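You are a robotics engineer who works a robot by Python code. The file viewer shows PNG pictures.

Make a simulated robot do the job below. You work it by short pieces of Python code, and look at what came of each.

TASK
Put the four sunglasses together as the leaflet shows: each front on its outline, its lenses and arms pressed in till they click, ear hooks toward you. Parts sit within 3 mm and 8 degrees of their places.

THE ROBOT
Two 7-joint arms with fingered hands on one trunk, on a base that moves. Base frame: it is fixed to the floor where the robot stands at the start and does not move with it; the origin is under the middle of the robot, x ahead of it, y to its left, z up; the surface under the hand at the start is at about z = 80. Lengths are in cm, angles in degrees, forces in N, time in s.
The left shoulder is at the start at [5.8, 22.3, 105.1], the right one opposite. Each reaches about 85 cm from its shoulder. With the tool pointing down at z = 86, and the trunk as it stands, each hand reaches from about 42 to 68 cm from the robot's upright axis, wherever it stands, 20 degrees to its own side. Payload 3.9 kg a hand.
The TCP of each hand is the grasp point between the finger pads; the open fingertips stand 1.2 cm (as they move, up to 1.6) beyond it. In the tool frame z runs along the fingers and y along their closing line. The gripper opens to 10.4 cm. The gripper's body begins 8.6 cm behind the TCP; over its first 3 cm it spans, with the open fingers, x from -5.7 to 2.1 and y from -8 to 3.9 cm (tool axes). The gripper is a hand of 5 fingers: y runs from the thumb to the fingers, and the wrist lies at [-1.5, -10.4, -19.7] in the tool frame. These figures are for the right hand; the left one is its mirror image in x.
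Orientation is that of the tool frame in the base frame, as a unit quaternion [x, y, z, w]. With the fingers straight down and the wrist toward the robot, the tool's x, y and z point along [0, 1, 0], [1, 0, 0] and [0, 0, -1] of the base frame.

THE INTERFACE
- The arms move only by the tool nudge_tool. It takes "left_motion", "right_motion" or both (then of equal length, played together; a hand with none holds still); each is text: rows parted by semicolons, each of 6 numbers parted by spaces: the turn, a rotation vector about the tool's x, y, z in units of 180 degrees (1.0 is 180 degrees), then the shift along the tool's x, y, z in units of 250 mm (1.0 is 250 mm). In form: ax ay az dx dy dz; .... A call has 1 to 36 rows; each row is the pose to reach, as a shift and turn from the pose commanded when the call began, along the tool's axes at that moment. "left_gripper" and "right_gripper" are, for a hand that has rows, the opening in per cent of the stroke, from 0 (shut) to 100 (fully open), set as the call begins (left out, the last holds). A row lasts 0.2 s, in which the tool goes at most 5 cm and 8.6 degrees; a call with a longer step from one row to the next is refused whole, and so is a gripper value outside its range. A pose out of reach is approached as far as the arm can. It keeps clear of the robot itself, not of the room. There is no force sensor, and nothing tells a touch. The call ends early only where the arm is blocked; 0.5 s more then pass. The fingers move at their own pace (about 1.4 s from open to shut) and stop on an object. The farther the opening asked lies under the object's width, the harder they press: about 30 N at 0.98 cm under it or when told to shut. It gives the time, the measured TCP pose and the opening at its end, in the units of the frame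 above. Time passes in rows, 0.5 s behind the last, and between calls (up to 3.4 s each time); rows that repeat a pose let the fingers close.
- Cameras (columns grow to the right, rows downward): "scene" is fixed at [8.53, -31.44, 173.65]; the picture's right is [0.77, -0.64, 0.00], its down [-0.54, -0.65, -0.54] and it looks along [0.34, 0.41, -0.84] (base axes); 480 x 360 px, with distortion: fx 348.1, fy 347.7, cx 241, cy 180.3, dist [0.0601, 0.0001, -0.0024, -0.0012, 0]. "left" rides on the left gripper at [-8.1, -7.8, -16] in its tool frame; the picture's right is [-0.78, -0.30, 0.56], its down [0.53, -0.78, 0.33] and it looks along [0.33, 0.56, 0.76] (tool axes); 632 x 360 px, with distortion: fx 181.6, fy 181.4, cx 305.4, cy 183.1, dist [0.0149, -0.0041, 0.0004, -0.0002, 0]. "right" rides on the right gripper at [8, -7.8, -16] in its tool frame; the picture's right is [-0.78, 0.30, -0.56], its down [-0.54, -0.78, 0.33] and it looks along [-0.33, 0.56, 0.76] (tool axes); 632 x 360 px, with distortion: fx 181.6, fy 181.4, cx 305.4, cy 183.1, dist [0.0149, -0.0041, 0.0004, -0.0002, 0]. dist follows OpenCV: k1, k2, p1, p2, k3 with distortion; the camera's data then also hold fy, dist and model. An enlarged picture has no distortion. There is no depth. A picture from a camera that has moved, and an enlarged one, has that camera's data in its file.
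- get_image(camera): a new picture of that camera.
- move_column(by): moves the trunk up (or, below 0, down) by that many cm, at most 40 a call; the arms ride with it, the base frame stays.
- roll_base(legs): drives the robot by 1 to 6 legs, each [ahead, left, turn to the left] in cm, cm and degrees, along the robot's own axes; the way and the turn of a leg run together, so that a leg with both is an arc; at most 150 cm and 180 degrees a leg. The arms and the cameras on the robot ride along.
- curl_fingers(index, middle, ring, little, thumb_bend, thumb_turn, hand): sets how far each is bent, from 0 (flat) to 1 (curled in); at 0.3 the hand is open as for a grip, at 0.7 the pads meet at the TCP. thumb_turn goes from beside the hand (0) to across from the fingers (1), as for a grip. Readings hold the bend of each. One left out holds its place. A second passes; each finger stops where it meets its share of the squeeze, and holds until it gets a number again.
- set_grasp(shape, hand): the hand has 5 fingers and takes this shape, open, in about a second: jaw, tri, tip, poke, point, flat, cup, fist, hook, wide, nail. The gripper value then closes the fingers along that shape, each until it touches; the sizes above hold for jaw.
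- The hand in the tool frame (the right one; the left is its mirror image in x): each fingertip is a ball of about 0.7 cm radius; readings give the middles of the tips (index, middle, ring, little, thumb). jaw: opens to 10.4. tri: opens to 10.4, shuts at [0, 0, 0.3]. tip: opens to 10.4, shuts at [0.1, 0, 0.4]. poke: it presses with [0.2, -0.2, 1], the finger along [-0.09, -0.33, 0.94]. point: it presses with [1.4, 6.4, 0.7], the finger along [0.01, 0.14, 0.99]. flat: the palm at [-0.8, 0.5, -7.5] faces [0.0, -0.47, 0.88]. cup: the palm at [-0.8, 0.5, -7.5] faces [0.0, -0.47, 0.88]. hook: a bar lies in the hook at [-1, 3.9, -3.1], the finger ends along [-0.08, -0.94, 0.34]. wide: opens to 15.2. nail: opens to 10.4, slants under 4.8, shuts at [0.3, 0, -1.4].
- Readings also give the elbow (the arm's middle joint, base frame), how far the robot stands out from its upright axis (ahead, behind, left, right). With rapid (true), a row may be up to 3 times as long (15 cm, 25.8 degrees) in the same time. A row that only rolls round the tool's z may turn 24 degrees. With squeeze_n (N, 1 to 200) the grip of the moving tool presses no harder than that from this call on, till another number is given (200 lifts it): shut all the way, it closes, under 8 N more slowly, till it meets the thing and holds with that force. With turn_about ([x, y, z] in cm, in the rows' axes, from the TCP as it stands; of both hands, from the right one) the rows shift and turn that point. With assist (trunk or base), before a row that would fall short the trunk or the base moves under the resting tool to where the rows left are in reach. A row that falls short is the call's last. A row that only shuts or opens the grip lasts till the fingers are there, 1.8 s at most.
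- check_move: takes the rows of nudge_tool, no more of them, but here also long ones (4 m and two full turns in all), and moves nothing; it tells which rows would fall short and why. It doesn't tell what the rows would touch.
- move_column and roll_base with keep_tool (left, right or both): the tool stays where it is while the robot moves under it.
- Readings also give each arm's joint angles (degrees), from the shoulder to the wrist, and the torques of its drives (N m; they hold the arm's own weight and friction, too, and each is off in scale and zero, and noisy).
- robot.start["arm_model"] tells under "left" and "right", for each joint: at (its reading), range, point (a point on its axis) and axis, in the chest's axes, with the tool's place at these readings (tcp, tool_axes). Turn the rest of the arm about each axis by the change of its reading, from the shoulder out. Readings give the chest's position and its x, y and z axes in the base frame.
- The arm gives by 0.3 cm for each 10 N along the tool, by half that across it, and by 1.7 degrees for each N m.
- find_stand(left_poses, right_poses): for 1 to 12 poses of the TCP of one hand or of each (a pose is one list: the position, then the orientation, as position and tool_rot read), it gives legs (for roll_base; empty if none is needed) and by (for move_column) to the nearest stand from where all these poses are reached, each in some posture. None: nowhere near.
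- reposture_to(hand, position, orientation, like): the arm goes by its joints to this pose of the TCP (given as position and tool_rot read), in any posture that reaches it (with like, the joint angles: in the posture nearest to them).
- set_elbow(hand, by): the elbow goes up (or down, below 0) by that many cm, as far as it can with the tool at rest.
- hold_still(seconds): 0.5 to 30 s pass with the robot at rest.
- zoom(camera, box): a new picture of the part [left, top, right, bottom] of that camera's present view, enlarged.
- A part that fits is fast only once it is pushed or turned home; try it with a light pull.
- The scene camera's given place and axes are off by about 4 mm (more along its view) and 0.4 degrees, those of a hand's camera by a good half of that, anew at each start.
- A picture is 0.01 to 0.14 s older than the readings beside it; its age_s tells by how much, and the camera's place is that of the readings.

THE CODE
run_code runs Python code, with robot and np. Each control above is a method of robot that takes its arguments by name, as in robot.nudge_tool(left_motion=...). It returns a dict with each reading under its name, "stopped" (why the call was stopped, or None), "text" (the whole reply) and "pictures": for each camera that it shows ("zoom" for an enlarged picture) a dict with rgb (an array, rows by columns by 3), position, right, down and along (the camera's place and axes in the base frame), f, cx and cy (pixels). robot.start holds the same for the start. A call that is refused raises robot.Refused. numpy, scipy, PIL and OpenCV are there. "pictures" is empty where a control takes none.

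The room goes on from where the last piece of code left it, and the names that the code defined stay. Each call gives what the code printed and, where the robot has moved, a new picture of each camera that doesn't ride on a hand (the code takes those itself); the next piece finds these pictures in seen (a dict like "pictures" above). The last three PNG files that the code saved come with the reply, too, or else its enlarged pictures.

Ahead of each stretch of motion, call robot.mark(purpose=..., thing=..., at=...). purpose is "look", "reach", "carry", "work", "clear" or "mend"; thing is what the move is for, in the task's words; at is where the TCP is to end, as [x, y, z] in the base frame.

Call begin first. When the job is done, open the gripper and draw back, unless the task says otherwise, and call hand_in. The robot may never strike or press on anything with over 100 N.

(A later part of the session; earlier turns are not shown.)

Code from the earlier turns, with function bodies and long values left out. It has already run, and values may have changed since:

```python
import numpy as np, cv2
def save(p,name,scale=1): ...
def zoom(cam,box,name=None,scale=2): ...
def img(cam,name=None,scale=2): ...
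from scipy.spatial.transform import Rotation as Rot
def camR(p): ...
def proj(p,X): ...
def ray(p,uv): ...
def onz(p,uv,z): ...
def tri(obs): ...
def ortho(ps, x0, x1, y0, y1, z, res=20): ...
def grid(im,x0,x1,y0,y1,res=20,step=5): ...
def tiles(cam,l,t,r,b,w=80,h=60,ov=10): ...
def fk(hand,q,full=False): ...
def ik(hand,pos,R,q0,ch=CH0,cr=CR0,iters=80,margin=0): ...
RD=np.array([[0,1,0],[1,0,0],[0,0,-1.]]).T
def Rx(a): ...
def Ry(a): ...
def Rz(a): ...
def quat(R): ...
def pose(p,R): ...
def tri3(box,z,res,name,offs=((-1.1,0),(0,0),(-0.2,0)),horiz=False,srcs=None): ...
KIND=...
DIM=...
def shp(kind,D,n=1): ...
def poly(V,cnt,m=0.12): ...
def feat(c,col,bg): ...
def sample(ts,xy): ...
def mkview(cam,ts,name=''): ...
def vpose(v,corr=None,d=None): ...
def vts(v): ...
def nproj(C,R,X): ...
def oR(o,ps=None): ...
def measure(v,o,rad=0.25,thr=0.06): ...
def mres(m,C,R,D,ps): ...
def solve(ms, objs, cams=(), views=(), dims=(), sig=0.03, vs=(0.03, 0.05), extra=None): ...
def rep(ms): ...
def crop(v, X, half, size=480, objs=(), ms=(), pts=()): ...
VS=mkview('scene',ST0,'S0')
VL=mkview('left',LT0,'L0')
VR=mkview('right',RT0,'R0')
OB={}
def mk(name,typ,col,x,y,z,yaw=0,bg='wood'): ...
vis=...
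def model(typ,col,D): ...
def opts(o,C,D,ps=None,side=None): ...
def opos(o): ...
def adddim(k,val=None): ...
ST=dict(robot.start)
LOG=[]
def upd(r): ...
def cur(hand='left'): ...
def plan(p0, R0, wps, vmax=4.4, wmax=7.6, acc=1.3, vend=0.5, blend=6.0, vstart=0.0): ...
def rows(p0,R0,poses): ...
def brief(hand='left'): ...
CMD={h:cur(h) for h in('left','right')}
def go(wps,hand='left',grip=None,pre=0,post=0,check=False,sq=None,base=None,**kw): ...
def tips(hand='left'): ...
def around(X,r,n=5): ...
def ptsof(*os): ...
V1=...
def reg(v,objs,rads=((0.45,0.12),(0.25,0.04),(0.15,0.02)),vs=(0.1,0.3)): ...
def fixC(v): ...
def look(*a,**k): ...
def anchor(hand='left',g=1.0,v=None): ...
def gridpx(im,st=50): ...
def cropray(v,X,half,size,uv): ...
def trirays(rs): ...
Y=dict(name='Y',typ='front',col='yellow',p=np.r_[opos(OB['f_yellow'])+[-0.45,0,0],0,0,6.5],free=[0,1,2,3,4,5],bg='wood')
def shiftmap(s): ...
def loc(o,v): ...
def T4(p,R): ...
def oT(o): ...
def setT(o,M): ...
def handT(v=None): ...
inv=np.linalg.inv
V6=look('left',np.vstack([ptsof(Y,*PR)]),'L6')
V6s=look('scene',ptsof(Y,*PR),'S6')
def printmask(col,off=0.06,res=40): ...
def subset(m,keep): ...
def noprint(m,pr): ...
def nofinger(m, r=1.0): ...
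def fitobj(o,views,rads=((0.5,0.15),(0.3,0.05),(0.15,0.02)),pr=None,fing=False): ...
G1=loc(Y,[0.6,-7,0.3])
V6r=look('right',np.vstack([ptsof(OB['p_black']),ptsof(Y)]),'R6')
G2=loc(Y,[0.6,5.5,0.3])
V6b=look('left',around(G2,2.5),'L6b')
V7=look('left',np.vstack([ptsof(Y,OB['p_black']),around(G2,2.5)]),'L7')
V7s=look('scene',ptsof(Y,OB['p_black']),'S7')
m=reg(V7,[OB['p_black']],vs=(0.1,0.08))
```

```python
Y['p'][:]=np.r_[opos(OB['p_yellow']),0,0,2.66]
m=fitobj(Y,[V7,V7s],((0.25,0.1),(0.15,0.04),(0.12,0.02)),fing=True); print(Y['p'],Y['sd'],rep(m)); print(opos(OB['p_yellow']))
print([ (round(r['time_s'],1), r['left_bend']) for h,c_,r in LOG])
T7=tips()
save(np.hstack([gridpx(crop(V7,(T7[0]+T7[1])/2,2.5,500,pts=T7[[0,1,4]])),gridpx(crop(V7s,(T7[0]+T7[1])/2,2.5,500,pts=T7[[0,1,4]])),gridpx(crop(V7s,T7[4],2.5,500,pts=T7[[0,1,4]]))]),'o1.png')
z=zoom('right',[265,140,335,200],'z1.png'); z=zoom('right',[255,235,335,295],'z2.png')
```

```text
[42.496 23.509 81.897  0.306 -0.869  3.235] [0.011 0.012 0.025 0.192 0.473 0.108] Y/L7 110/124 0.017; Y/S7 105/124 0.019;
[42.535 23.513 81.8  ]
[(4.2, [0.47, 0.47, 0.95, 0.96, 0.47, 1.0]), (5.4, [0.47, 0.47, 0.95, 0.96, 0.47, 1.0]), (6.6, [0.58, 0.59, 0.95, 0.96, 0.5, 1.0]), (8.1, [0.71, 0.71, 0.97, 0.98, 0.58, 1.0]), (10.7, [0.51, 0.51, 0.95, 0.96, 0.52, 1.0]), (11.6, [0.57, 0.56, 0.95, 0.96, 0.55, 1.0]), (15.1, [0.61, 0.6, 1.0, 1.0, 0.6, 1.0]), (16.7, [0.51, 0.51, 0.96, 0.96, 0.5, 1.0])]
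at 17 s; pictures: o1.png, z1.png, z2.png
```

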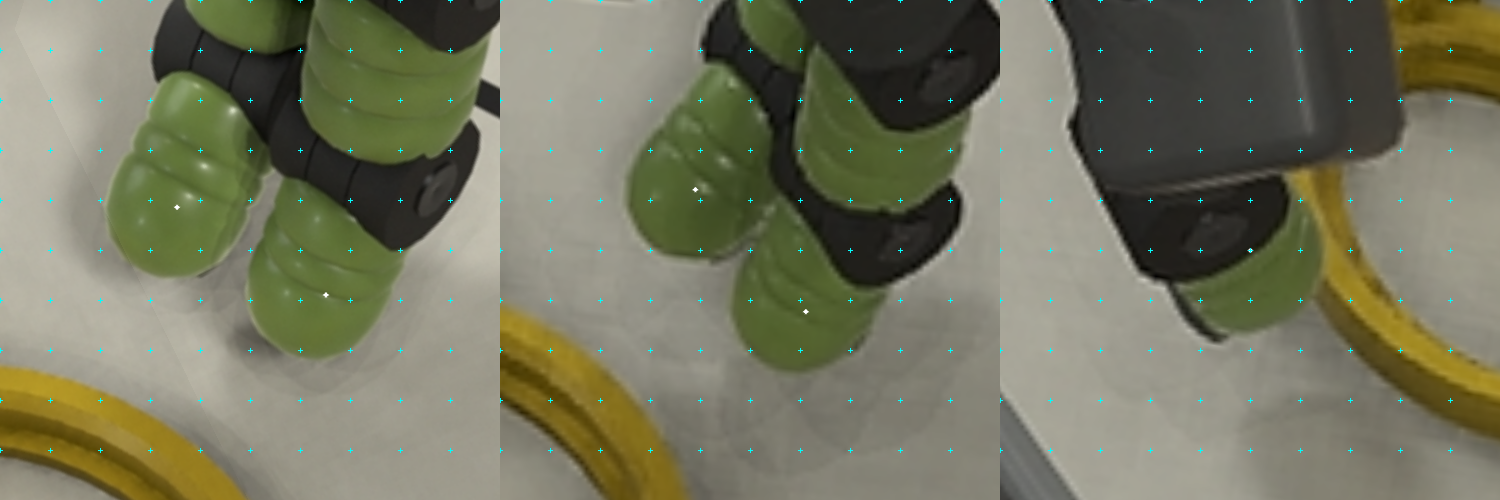

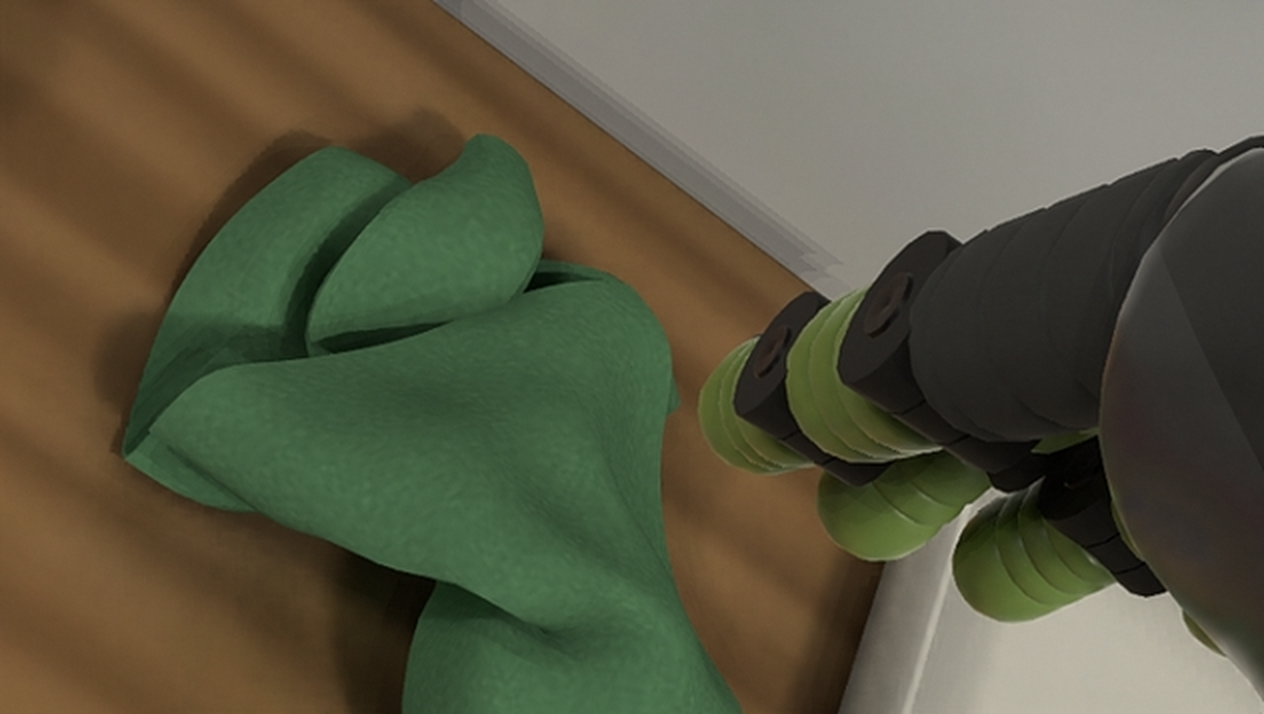

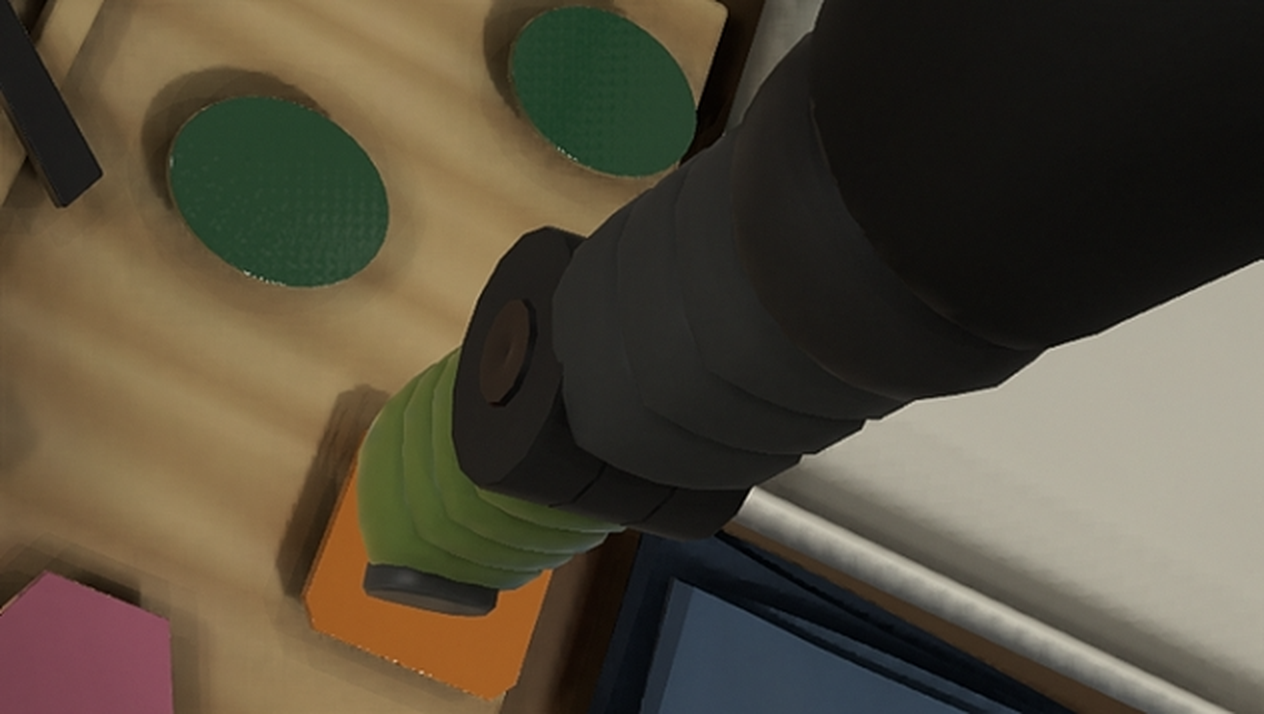

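```python
OB['f_yellow'].update(zk='zprint',bg='white'); OB['f_yellow']['p'][:]=[Y['p'][0],Y['p'][1],0,0,0,Y['p'][5]]
for k in vis:
    if 'f_yellow' in vis[k]: vis[k].remove('f_yellow')
b=(55,68,-6,8); z=DIM['zfront']
srcs=[[t for t in vts(v) if t.get('dist') is None] for v in(VS,VL,VR)]
save(np.hstack([grid(ortho(s,*b,z,36),*b,36,1) for s in srcs]),'o1.png')
b=(28.5,39,-6,8)
srcs=[[t for t in vts(v) if t.get('dist') is None] for v in(VS,VL,V1)]
save(np.hstack([grid(ortho(s,*b,z,36),*b,36,1) for s in srcs]),'o2.png')
for n in('f_blue','f_black','f_red'): print(opos(OB[n]))
```

```text
[61.477 -0.476 81.77 ]
[34.359 -0.435 81.77 ]
[52.432 -0.469 81.77 ]
at 17 s; pictures: o1.png, o2.png
```

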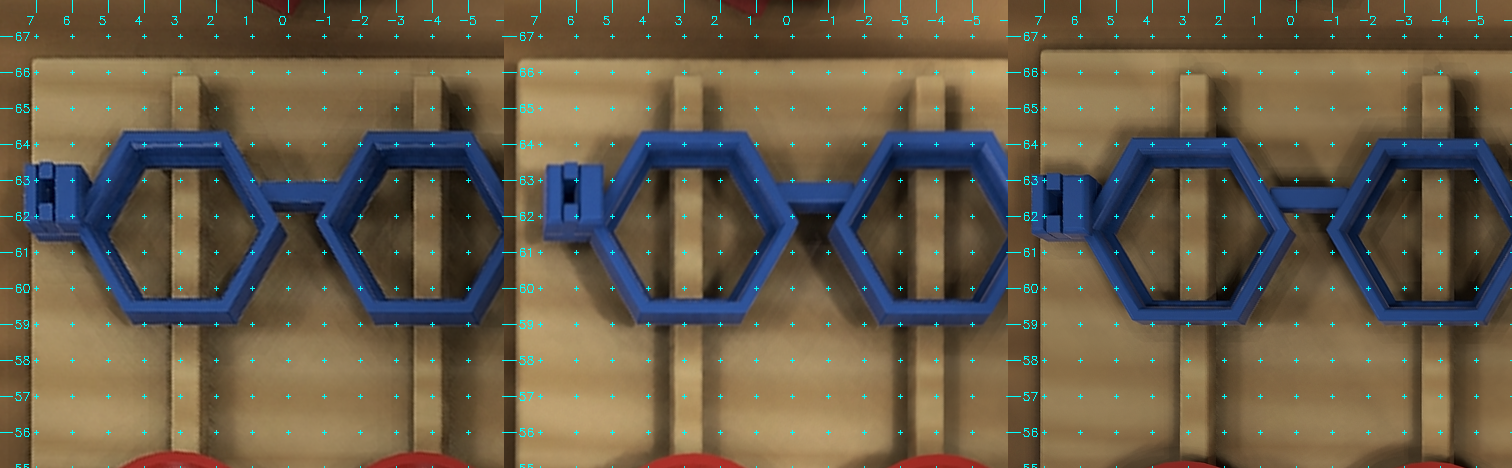

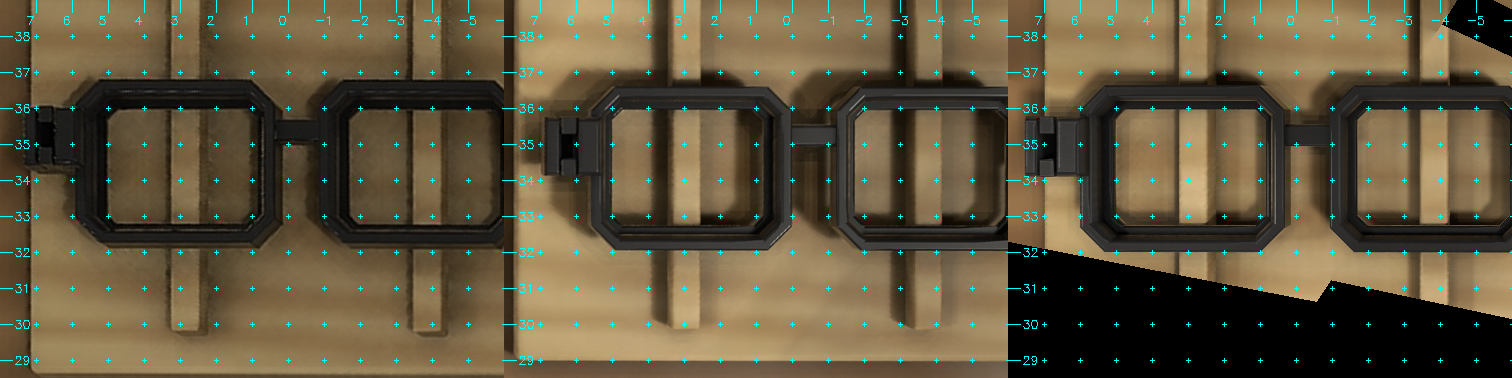

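```python
CMD['left']=(CMD['left'][0]+[0.08,0.01,-0.01],CMD['left'][1])
def fl(v): return [round(float(a),2) for a in v]
def rotd(R): return np.degrees(Rot.from_matrix(R).as_rotvec())
F=OB['f_blue']; G=loc(F,[0,3.364-1.25,0.4+0.35]); RG=RD
robot.mark(purpose='reach',thing='blue front',at=fl(G))
p0=CMD['left'][0]
go([(p0+[0,0,3],None,2.0),(G+[0,0,4.5],RG),(G+[0,0,2.6],RG,1.2)],blend=2.5,vend=0.3); anchor(g=0.3)
r=upd(robot.set_grasp(shape='tip',hand='left')); brief(); print(ST['left_fingertips'],ST['left_bend'],ST['left_gripper_width'])
V8=look('left',np.vstack([ptsof(F,OB['f_red'],OB['a7'],OB['a5']),around(tips()[0],1.2),around(tips()[4],1.2)]),'L8')
m8=reg(V8,[F,OB['f_red'],OB['a7'],OB['a5']],vs=(0.1,0.08)); print(V8['R'].T@V8['d'][:3],V8['d'][3:],rep(m8))
save(crop(V8,G,(8,6),1000,[F],pts=tips()[[0,1,4]]),'o1.png')
```

```text
left t 20.4 pos [61.49  1.88 85.03] rot [0.   0.   0.16] w 4.95 stop None q [102.2, 18.0, -93.6, 86.1, 57.1, -74.8, 73.9]
   13 rows; off the command by [ 0.009  0.242 -0.09 ] [0.   0.   0.16]
left t 21.3 pos [61.48  1.87 85.02] rot [0.   0.   0.16] w 9.67 stop None q [102.2, 18.0, -93.6, 86.1, 57.1, -74.8, 73.9]
[[0.01, 5.77, 0.15], [0.87, -0.26, -4.29], [2.59, -0.62, -5.55], [3.58, -0.91, -6.2], [0.0, -5.88, 0.22]] [0.32, 0.91, 0.95, 0.96, 0.33, 0.97] 9.67
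[ 0.072 -0.184 -0.018] [-0.123 -0.049 -0.108] f_blue/L8 110/124 0.012; f_red/L8 122/131 0.012; a7/L8 61/61 0.010; a5/L8 45/61 0.010;
at 22 s; pictures: scene, o1.png
```

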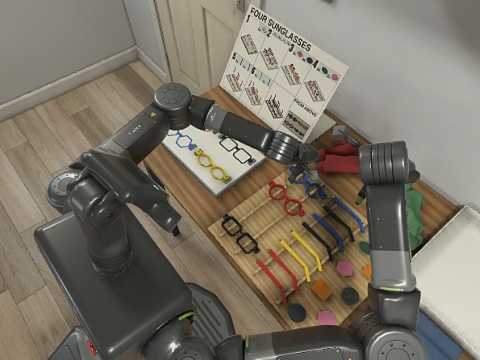

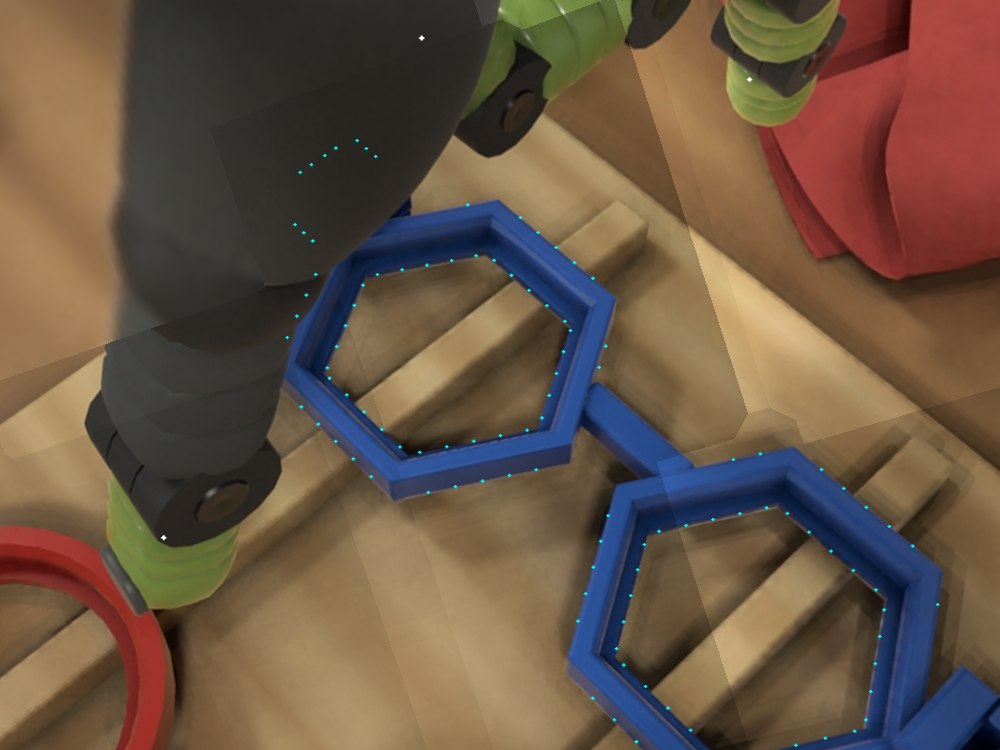

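```python
def rel(Ht,v=None):
    # command that brings the hand from where it is seen to Ht
    H=handT(v); p0,R0=CMD['left']; return p0+(Ht[:3,3]-H[:3,3]), Ht[:3,:3]@H[:3,:3].T@R0
p,R=rel(T4(G,RG),V8); print(p-CMD['left'][0])
go([(p,R,0.8)],grip=6.0,vend=0.3)
print(ST['left_fingertips'])
V9=look('left',np.vstack([ptsof(F),around(tips()[0],1.2),around(tips()[4],1.2)]),'L9')
m=reg(V9,[F],vs=(0.1,0.08)); print(handT(V9)[:3,3]-G,rep(m))
save(crop(V9,G,(5,4),1000,[F],pts=tips()[[0,1,4]]),'o1.png')
```

```text
[-0.104 -0.022 -2.484]
left t 22.8 pos [61.52  1.74 82.81] rot [0. 0. 0.] w 5.68 stop None q [99.9, 17.9, -94.5, 86.0, 54.7, -73.5, 75.1]
   4 rows; off the command by [0.14  0.052 0.201] [0.02 0.08 0.08]
[[-0.07, 3.51, 0.39], [0.96, -0.43, -4.78], [2.59, -0.62, -5.55], [3.58, -0.91, -6.2], [-0.03, -3.42, 0.27]]
[ 0.05  -0.005  0.104] f_blue/L9 92/124 0.011;
at 23 s; pictures: scene, o1.png
```

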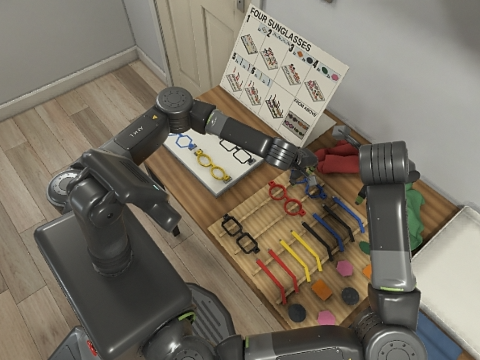

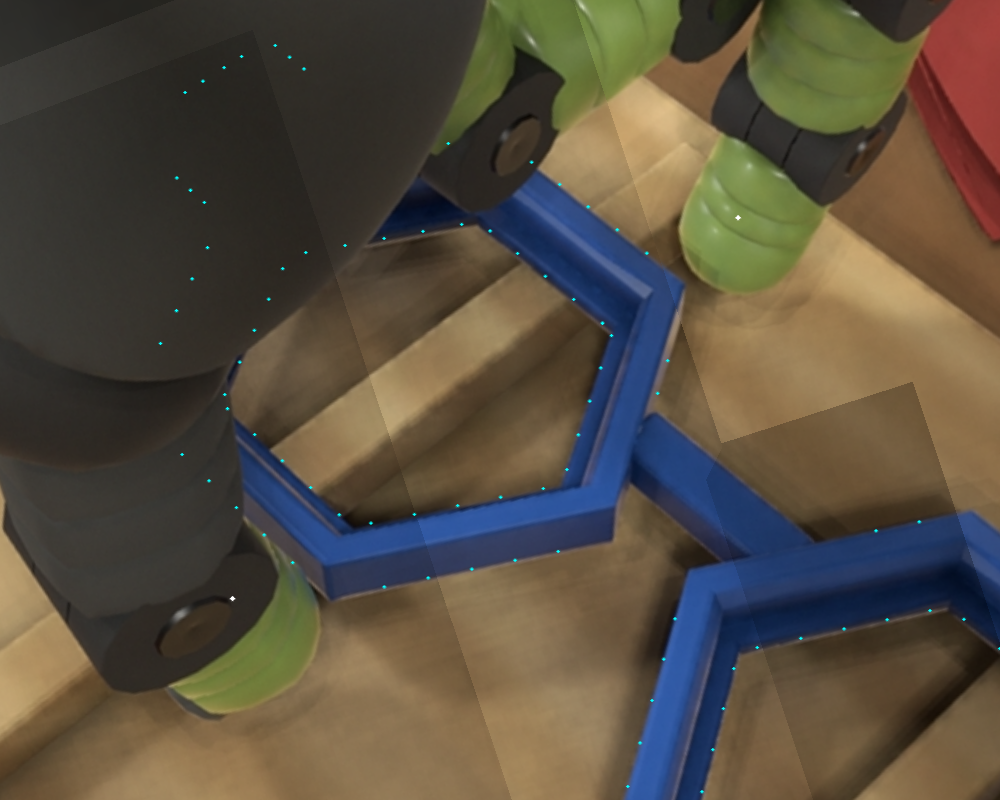

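```python
go([],grip=0,sq=10,post=2); print(ST['left_fingertips'])
robot.mark(purpose='carry',thing='blue front',at=fl(loc(OB['p_blue'],[0,2.1,1.25])))
p0=CMD['left'][0]
go([(p0+[0,0,2.0],None,1.2)]); print(ST['left_fingertips'])
B=dict(name='B',typ='front',col='blue',p=np.r_[opos(F)+[0,0,2.0],0,0,0],free=[0,1,2,3,4,5],bg='wood')
Va=look('left',np.vstack([ptsof(B,OB['f_red'],OB['a7'],OB['a5']),around(tips()[0],1.2),around(tips()[4],1.2)]),'La')
Var=look('right',ptsof(B,OB['f_red'],OB['a5']),'Ra')
m=reg(Va,[OB['f_red'],OB['a7'],OB['a5']],vs=(0.1,0.08)); m=reg(Var,[OB['f_red'],OB['a5']],vs=(0.05,0.08))
m=fitobj(B,[Va,Var],fing=True); print(B['p'],B['sd'],rep(m)); HO=inv(handT(Va))@oT(B); print(HO[:3,3],rotd(RD@HO[:3,:3]))
save(np.hstack([crop(Va,B['p'][:3],(8,7),750,[B],m),crop(Var,B['p'][:3],(8,7),750,[B],m)]),'o1.png')
```

```text
left t 24.2 pos [61.52  1.73 82.83] rot [0. 0. 0.] w 4.13 stop None q [99.9, 17.8, -94.5, 86.0, 54.7, -73.5, 75.1]
   2 rows; off the command by [0.14  0.042 0.221] [0.02 0.08 0.08]
[[0.0, 2.83, 0.44], [0.86, -0.42, -5.22], [2.5, -0.73, -6.0], [3.53, -0.78, -6.61], [-0.02, -2.99, 0.28]]
left t 25.3 pos [61.45  1.63 84.66] rot [0.   0.   0.16] w 4.15 stop None q [101.4, 18.1, -93.1, 86.4, 56.3, -75.1, 73.9]
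   3 rows; off the command by [ 0.07  -0.058  0.051] [0.02 0.08 0.24]
[[0.0, 2.83, 0.44], [0.93, -0.26, -5.88], [2.54, -0.5, -6.53], [3.7, -0.6, -6.87], [-0.02, -2.99, 0.28]]
[61.353 -0.383 83.708  1.795 -0.221  0.128] [0.013 0.009 0.029 0.294 0.428 0.128] B/La 87/124 0.010; B/Ra 86/124 0.011;
[-2.075 -0.111  0.945] [ 1.767 -0.195 -0.02 ]
at 25 s; pictures: scene, o1.png
```

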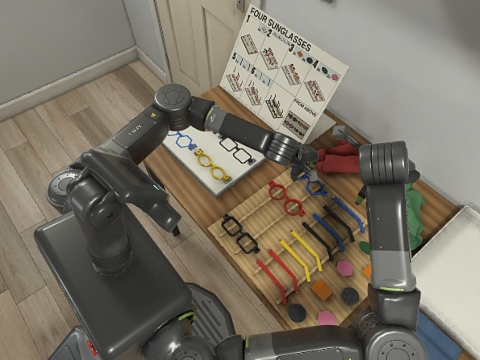

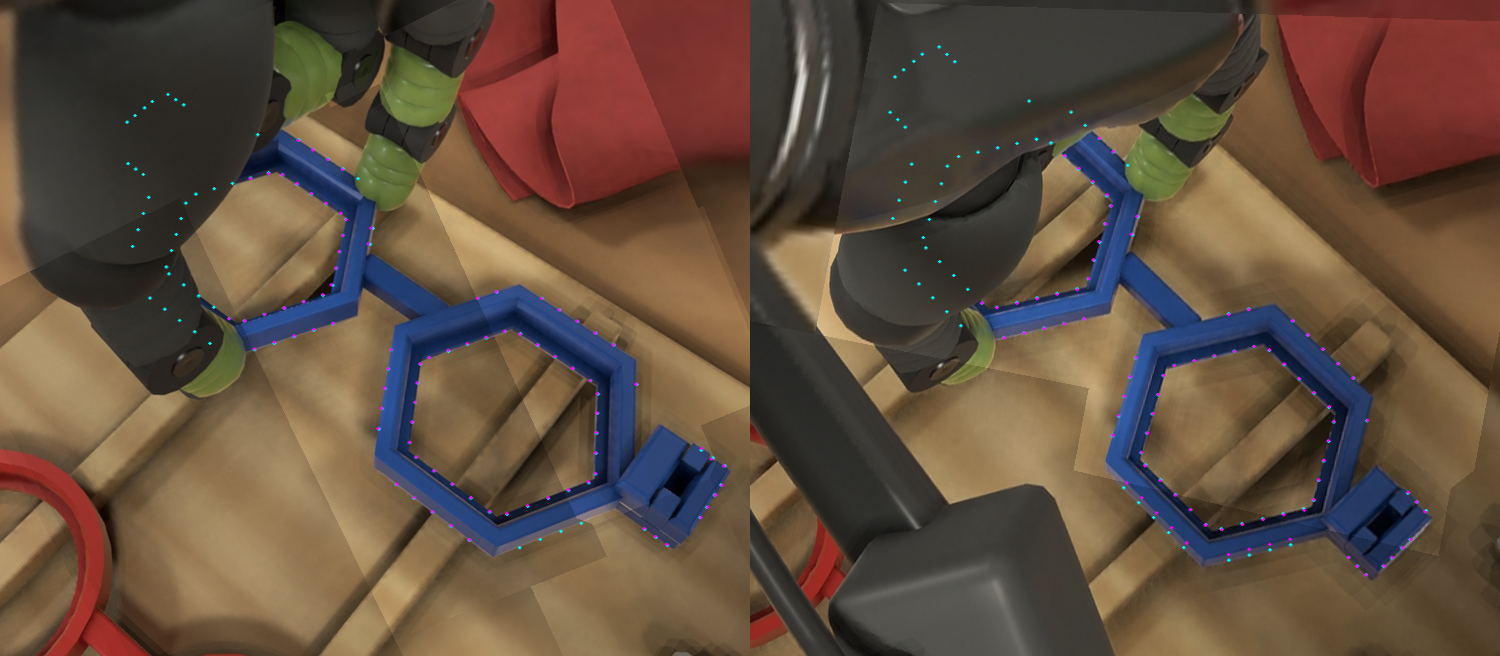

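```python
def vtips(v):
    H=handT(v); return np.array(ST['left_fingertips'])[[0,1,4]]@H[:3,:3].T+H[:3,3]
Tt=vtips(Va); print((Tt-opos(B))@oR(B))
print(robot.check_move(left_motion='0 0 0 0 0 0')['text'],CMD['left'][0])
Vas=look('scene',ptsof(B),'Sa'); Var2=look('right',np.vstack([around(Tt[0],1.5),around(Tt[2],1.5)]),'Ra2'); Var2['d']=Var['d']
save(np.vstack([np.hstack([gridpx(crop(v,Tt[i],2.5,500,[B],pts=Tt)) for v in(Va,Var2,Vas)]) for i in(0,2)]),'o1.png')
```

```text
[[ 2.942  2.091  0.431]
 [-0.127  3.214  6.73 ]
 [-2.877  2.074  0.611]]
every row is in reach
left fingertips at the last pose, as now bent (base frame): [[64.2, 1.7, 84.3], [61.1, 2.6, 90.6], [60.9, 4.2, 91.2], [60.8, 5.4, 91.7], [58.4, 1.7, 84.4]] [61.38   1.688 84.609]
at 25 s; pictures: scene, o1.png
```

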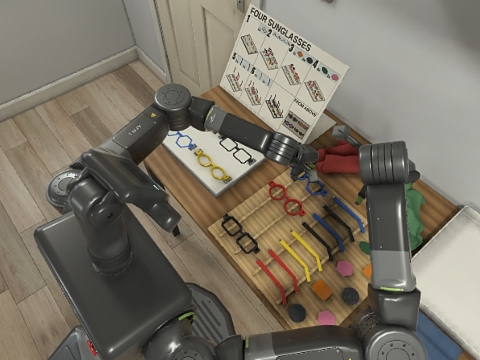

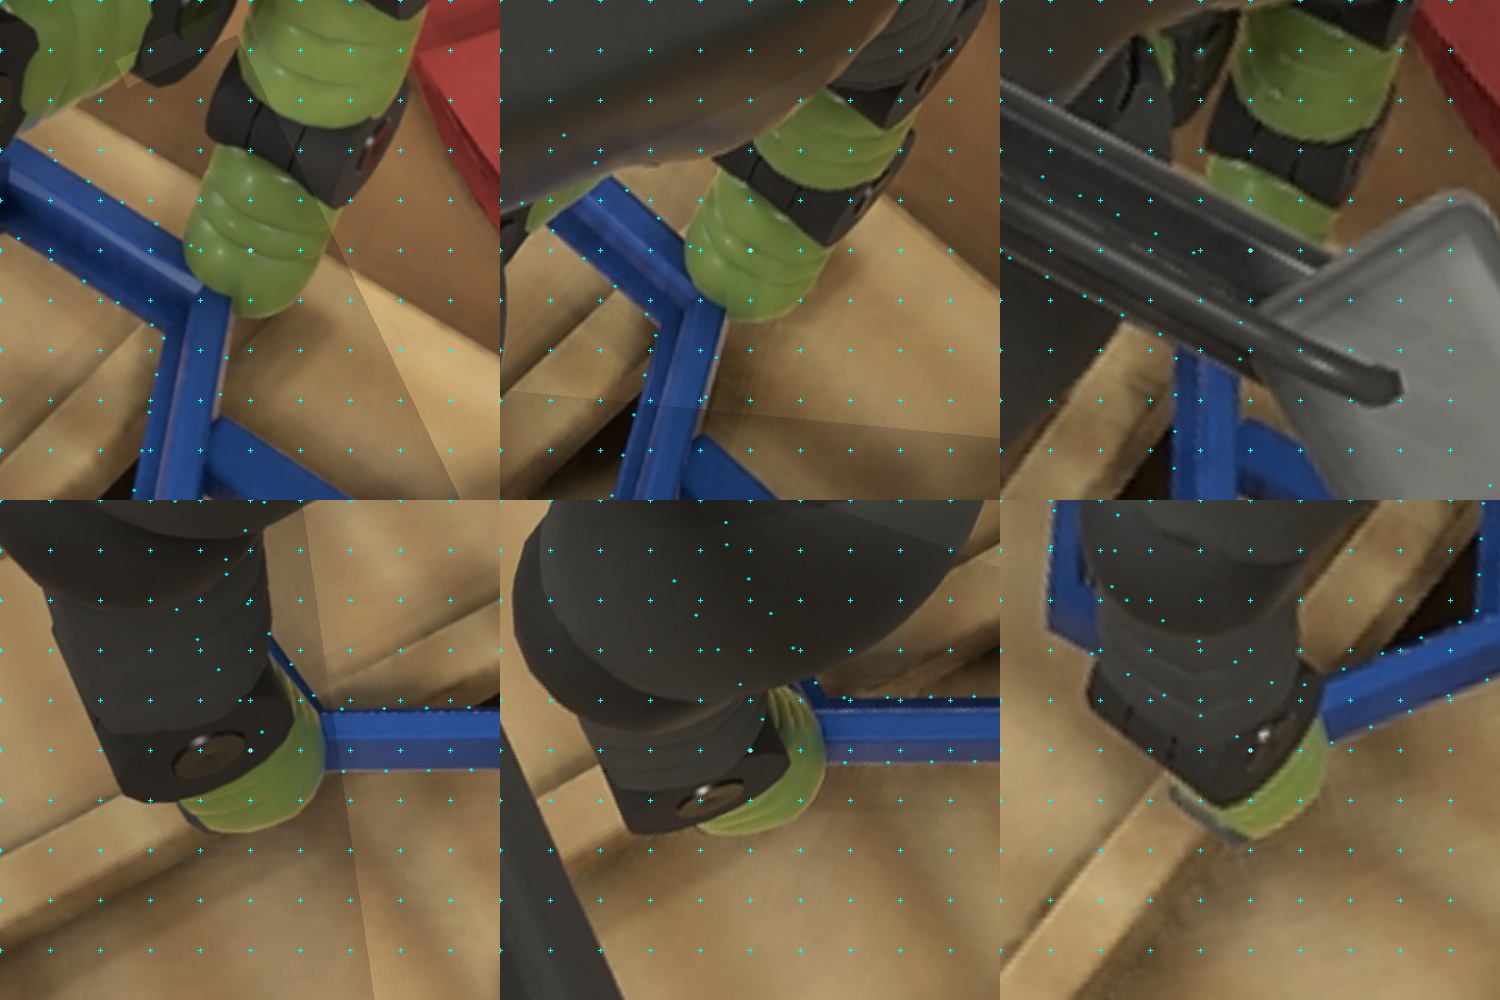

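```python
def up(M,dz): M=M.copy(); M[2,3]+=dz; return M
P_=OB['p_blue']; Ht=up(oT(P_),1.3)@inv(HO); p,R=rel(Ht,Va); p0=CMD['left'][0]
w=[(p0+[-1,2,1.8],None),(p+[0.5,-1,1.8],R),(p,R,1.0)]
go(w,check=True,blend=3,vend=0.3); go(w,blend=3,vend=0.3); print(ST['left_fingertips'])
setT(B,up(oT(P_),1.3)); B['bg']='white'
def hover(o,refs,pr=None,name=''):
    v=look('left',ptsof(o,*refs),'L'+name); vs=look('scene',ptsof(o,*refs),'S'+name)
    for rad,sg in((0.45,0.12),(0.25,0.04),(0.15,0.02)): m0=solve([nofinger(measure(v,a,rad)) for a in refs],[],views=[v],sig=sg,vs=(0.1,0.08))
    print('view',v['R'].T@v['d'][:3],v['d'][3:],rep(m0))
    m=fitobj(o,[v,vs],((0.35,0.1),(0.2,0.04),(0.12,0.02)),pr=pr,fing=True); print(o['p'],o['sd'],rep(m))
    save(np.hstack([crop(a,opos(o),(9,8),750,[o]+refs,m+m0) for a in(v,vs)]),'o1.png'); return v,vs
Vb,Vbs=hover(B,[OB['p_black'],OB['p_red'],OB['f_yellow']],P_,'b'); print(opos(P_)); HO=inv(handT(Vb))@oT(B); print(HO[:3,3],rotd(RD@HO[:3,:3]))
```

```text
16 rows: every row is in reach
left fingertips at the last pose, as now bent (base frame): [[44.4, 43.3, 83.5], [41.3, 44.3, 89.8], [41.0, 45.9, 90.3], [40.9, 47.1, 90.8], [38.6, 43.1, 83.6]]
left t 29.7 pos [41.73 43.34 83.83] rot [-1.7   0.08  2.51] w 4.18 stop None q [99.3, 99.4, -91.8, 122.7, 71.7, -54.7, 32.3]
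   16 rows; off the command by [ 0.059  0.071 -0.104] [ 0.12 -0.02  0.05]
[[0.0, 2.83, 0.44], [0.93, -0.26, -5.88], [2.5, -0.39, -6.57], [3.7, -0.6, -6.87], [-0.02, -2.99, 0.28]]
view [-0.099  0.06  -0.006] [-0.009  0.074  0.058] p_black/Lb 110/110 0.012; p_red/Lb 86/111 0.010; f_yellow/Lb 120/124 0.024;
[41.708 41.365 82.831  0.407  0.815  2.495] [0.015 0.013 0.024 0.222 0.447 0.168] B/Lb 53/124 0.022; B/Sb 57/124 0.022;
[41.733 41.166 81.8  ]
[-2.019 -0.024  1.068] [ 2.196  0.572 -0.185]
at 30 s; pictures: scene, o1.png
```

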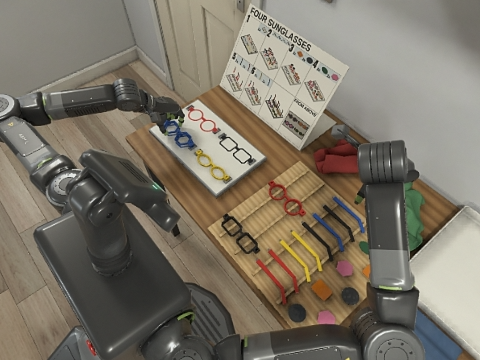

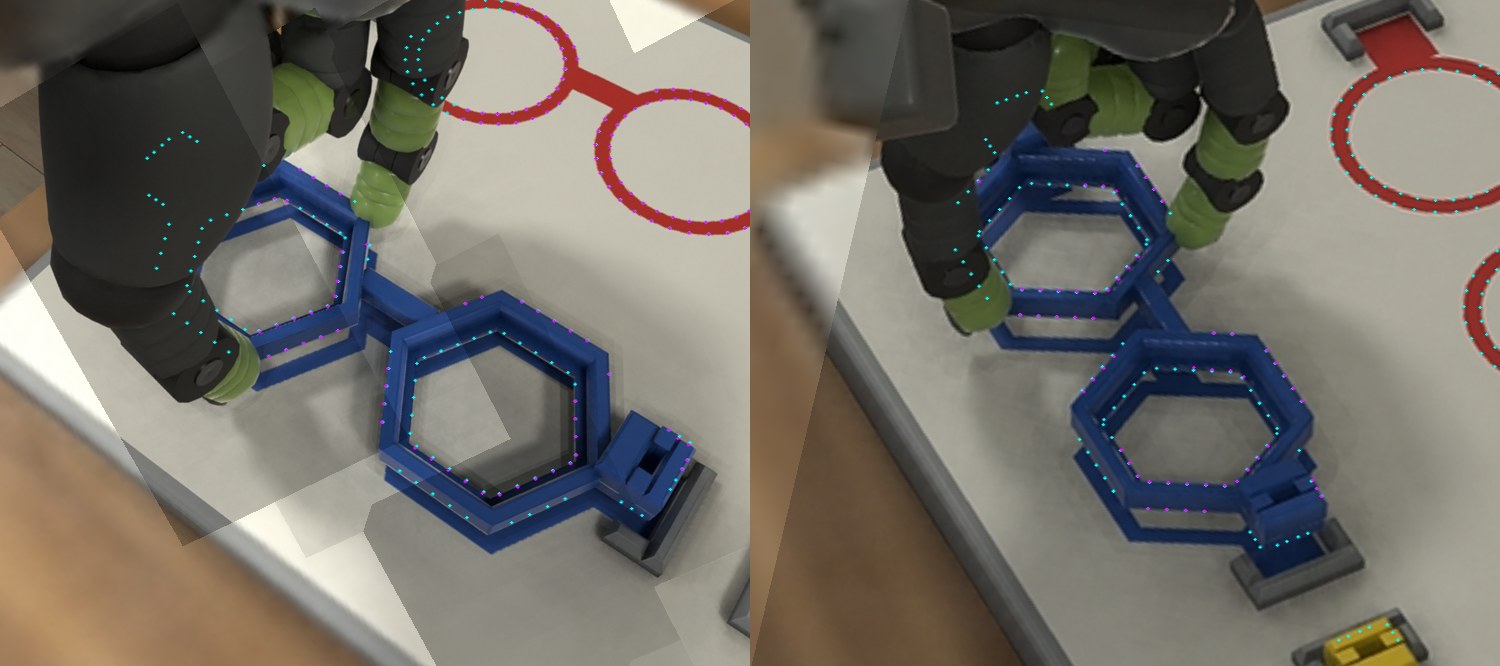

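```python
p0,R0=CMD['left']; R=Rz(0.15)@Rx(-0.3)@R0
go([(p0+[0.05,-0.17,-0.35],R,0.4),(p0+[0.05,-0.17,-0.82],R,0.4)],vend=0.2,blend=0.2)
robot.mark(purpose='clear',thing='blue front',at=fl(CMD['left'][0]+[0,0,3]))
go([],grip=6.0,post=1)
B['p'][:]=np.r_[opos(P_),0,0,2.67]
Vc=look('left',ptsof(B,OB['p_black'],OB['p_red']),'Lc'); Vcs=look('scene',ptsof(B),'Sc')
m=reg(Vc,[OB['p_black'],OB['p_red']],vs=(0.1,0.08))
m=fitobj(B,[Vc,Vcs],((0.25,0.1),(0.15,0.04),(0.12,0.02)),fing=True); print(B['p'],B['sd'],rep(m)); print(opos(P_))
save(np.hstack([crop(a,opos(B),(9,8),750,[B]) for a in(Vc,Vcs)]),'o1.png')
```

```text
left t 30.7 pos [41.66 43.07 83.06] rot [-2.19 -0.08  2.59] w 4.18 stop None q [98.4, 99.3, -92.7, 122.8, 70.5, -52.9, 33.3]
   3 rows; off the command by [-0.061 -0.029 -0.054] [-0.06 -0.19 -0.01]
left t 32.3 pos [41.68 43.07 83.08] rot [-2.19 -0.08  2.59] w 6.23 stop None q [98.4, 99.3, -92.7, 122.8, 70.6, -52.9, 33.3]
   1 rows; off the command by [-0.041 -0.029 -0.034] [-0.06 -0.19 -0.01]
[41.79  41.174 81.826 -0.001 -1.026  2.592] [0.008 0.009 0.016 0.153 0.337 0.097] B/Lc 100/124 0.008; B/Sc 111/124 0.026;
[41.733 41.166 81.8  ]
at 32 s; pictures: scene, o1.png
```

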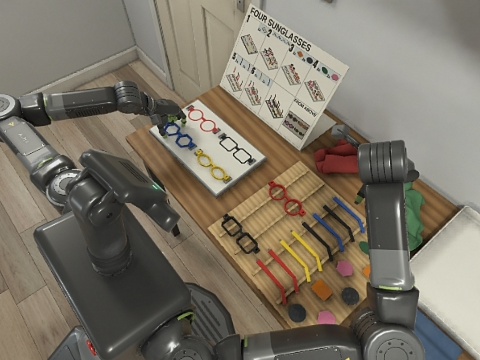

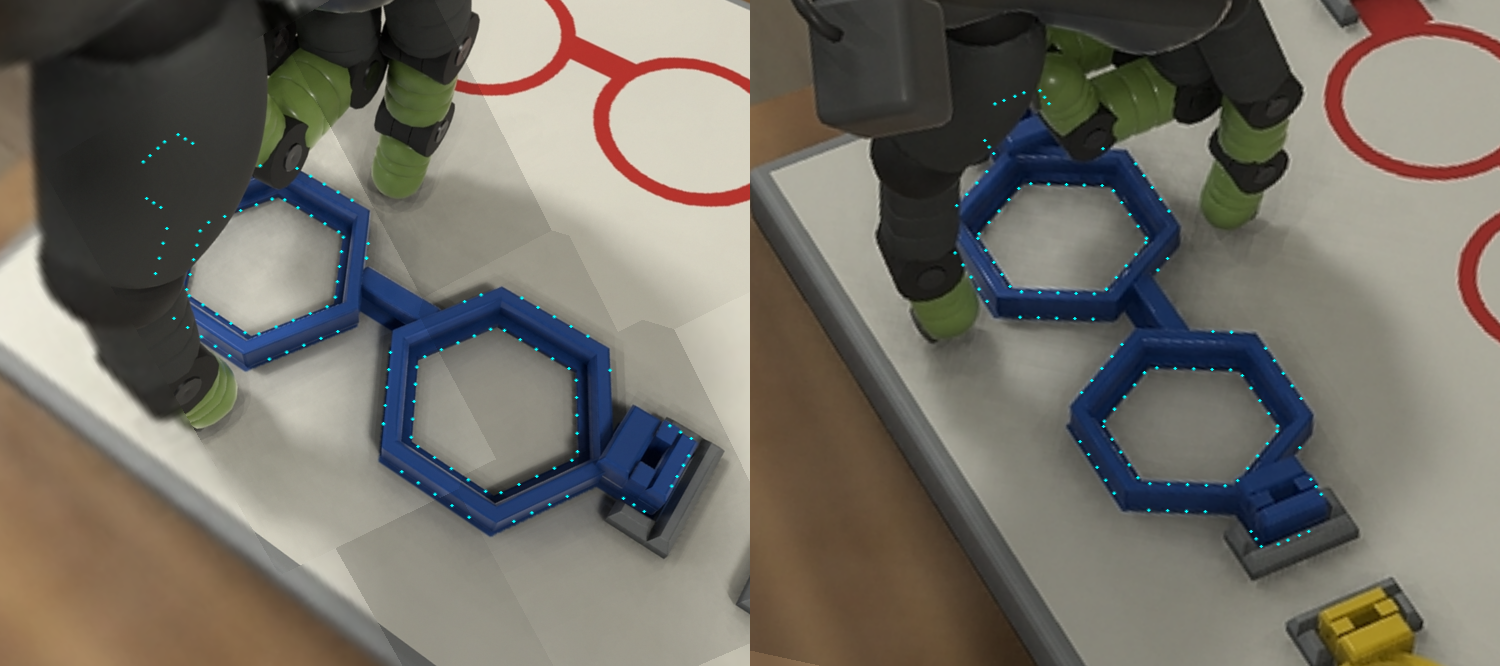

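```python
def seat(name,o):
    OB[name].update(zk='zprint',bg='white'); OB[name]['p'][:]=[o['p'][0],o['p'][1],0,0,0,o['p'][5]]
    for k in vis:
        if name in vis[k]: vis[k].remove(name)
seat('f_blue',B)
F=OB['f_black']; G=loc(F,[0,1.7,0.33+0.35]); RG=RD
p0=CMD['left'][0]
w=[(p0+[0,0,3],None,2.0),(np.array([44,20,87.]),RG),(G+[0,0,4],RG),(G+[0,0,2.0],RG,1.2)]
r=go(w,check=True,blend=6,vend=0.3)
if 'every row' in r['text']:
    robot.mark(purpose='reach',thing='black front',at=fl(G))
    go(w,blend=6,vend=0.3,grip=5.8); anchor(g=0.3)
    Vd=look('left',np.vstack([ptsof(F,OB['f_red'],OB['a1'],OB['a2']),around(tips()[0],1.2),around(tips()[4],1.2)]),'Ld')
    md=reg(Vd,[F,OB['f_red'],OB['a1'],OB['a2']],vs=(0.1,0.08)); print(Vd['R'].T@Vd['d'][:3],Vd['d'][3:],rep(md))
    save(crop(Vd,G,(8,6),1000,[F],pts=vtips(Vd)),'o1.png')
```

```text
16 rows: every row is in reach
left fingertips at the last pose, as now bent (base frame): [[38.1, 1.2, 84.1], [34.0, 2.1, 89.2], [33.8, 3.7, 90.2], [33.6, 4.8, 90.8], [30.5, 1.2, 84.2]]
left t 36.8 pos [34.22  1.21 84.55] rot [-0.24 -0.24  0.24] w 5.96 stop None q [109.4, 15.3, -99.2, 138.1, 60.1, -99.0, 122.9]
   16 rows; off the command by [-0.141 -0.055  0.1  ] [-0.24 -0.24  0.24]
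[-0.    -0.065 -0.126] [-0.077  0.111 -0.059] f_black/Ld 93/130 0.012; f_red/Ld 129/131 0.016; a1/Ld 61/61 0.010; a2/Ld 49/61 0.012;
at 37 s; pictures: scene, o1.png
```

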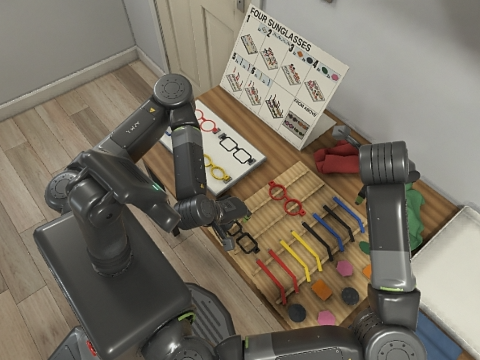

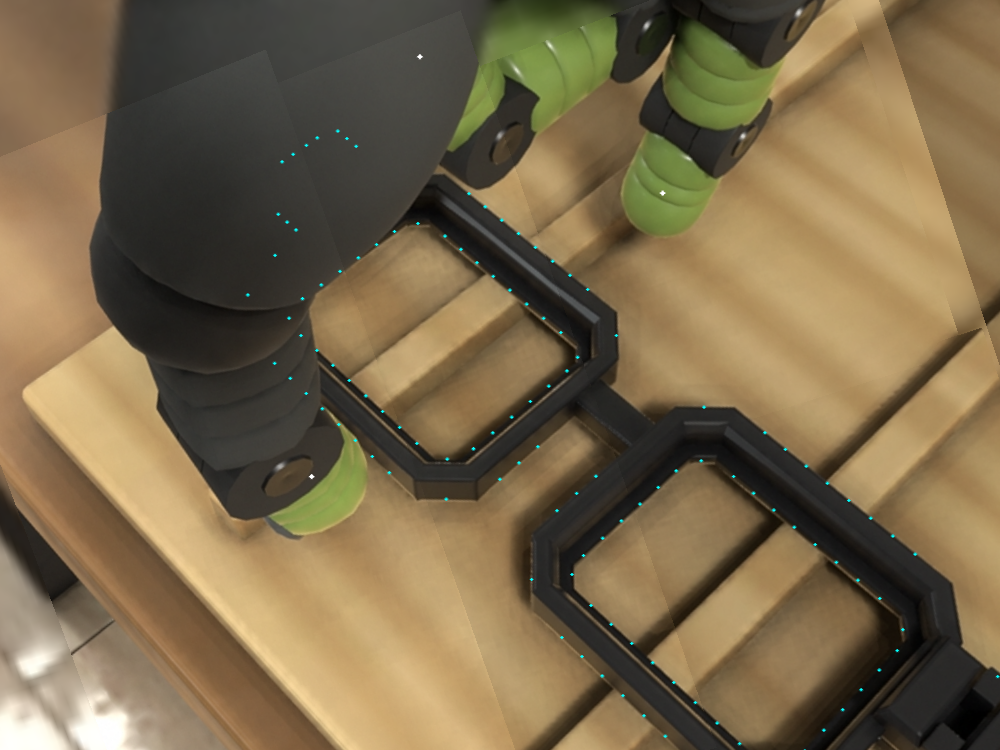

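```python
G=loc(F,[0,1.85,0.3+0.35])
p,R=rel(T4(G,RG),Vd); go([(p,R,0.8)],vend=0.3)
go([],grip=0,sq=6,post=2); print(ST['left_fingertips'])
K=dict(name='K',typ='front',col='black',p=np.r_[opos(F),0,0,0],free=[0,1,5],bg='wood')
Ve=look('left',np.vstack([ptsof(K,OB['f_red'],OB['a1'],OB['a2']),around(tips()[0],1.2),around(tips()[4],1.2)]),'Le')
m=reg(Ve,[OB['f_red'],OB['a1'],OB['a2']],vs=(0.1,0.08)); m=fitobj(K,[Ve],fing=True); print(K['p'],rep(m)); print((vtips(Ve)-opos(K))@oR(K))
save(crop(Ve,G,(8,6),1000,[K],pts=vtips(Ve)),'o0.png')
HO=inv(handT(Ve))@oT(K); print(HO[:3,3],rotd(RD@HO[:3,:3]))
assert 3.3<ST['left_gripper_width']<4.7
P_=OB['p_black']; Ht=up(oT(P_),1.3)@inv(HO); p,R=rel(Ht,Ve); p0=CMD['left'][0]
robot.mark(purpose='carry',thing='black front',at=fl(Ht[:3,3]-[0,0,1]))
w=[(p0+[0,0,3.5],None,1.6),(p+[0,0,2.2],R),(p,R,1.0)]
go(w,blend=3,vend=0.3); print(ST['left_fingertips'])
setT(K,up(oT(P_),1.3)); K['bg']='white'; K['free']=[0,1,2,3,4,5]
Vb,Vbs=hover(K,[OB['p_red'],OB['f_yellow']],P_,'b'); print(opos(P_)); HO=inv(handT(Vb))@oT(K); print(HO[:3,3],rotd(RD@HO[:3,:3]))
```

```text
left t 37.8 pos [34.58  1.42 82.39] rot [ 0.16  0.   -0.32] w 5.96 stop None q [107.1, 15.5, -102.3, 137.6, 56.1, -97.9, 122.6]
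   3 rows; off the command by [ 0.155 -0.078 -0.059] [ 0.02 -0.1  -0.16]
left t 39.4 pos [34.57  1.42 82.39] rot [ 0.16  0.16 -0.32] w 3.97 stop None q [107.1, 15.5, -102.3, 137.6, 56.2, -97.9, 122.6]
   2 rows; off the command by [ 0.145 -0.078 -0.059] [ 0.02  0.06 -0.16]
[[-0.02, 2.61, 0.41], [0.86, -0.41, -5.18], [2.44, -0.7, -6.06], [3.62, -0.66, -6.58], [0.02, -2.87, 0.26]]
[34.343 -0.441 81.77   0.     0.    -0.828] K/Le 76/130 0.015;
[[ 2.682  1.853  0.186]
 [-0.33   2.683  5.788]
 [-2.798  1.836  0.352]]
[-1.845 -0.09   0.598] [-0.186 -0.17  -0.591]
left t 43.2 pos [52.87 25.84 83.75] rot [-0.16  0.16  3.24] w 3.86 stop None q [109.5, 61.1, -104.4, 116.3, 57.7, -65.2, 67.6]
   14 rows; off the command by [-0.068 -0.094 -0.029] [-0.3   0.05 -0.01]
[[0.03, 2.54, 0.36], [0.84, -0.22, -5.91], [2.51, -0.53, -6.47], [3.7, -0.47, -7.05], [0.02, -2.87, 0.26]]
view [ 0.059  0.052 -0.054] [-0.088 -0.03  -0.072] p_red/Lb 29/111 0.011; f_yellow/Lb 104/124 0.021;
[52.928 24.026 83.058  2.462 -0.689  2.761] [0.017 0.015 0.032 0.36  0.492 0.21 ] K/Lb 45/130 0.013; K/Sb 47/130 0.011;
[52.965 23.992 81.8  ]
[-1.844 -0.124  0.644] [ 2.535 -1.018 -0.383]
at 43 s; pictures: scene, o0.png, o1.png
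```

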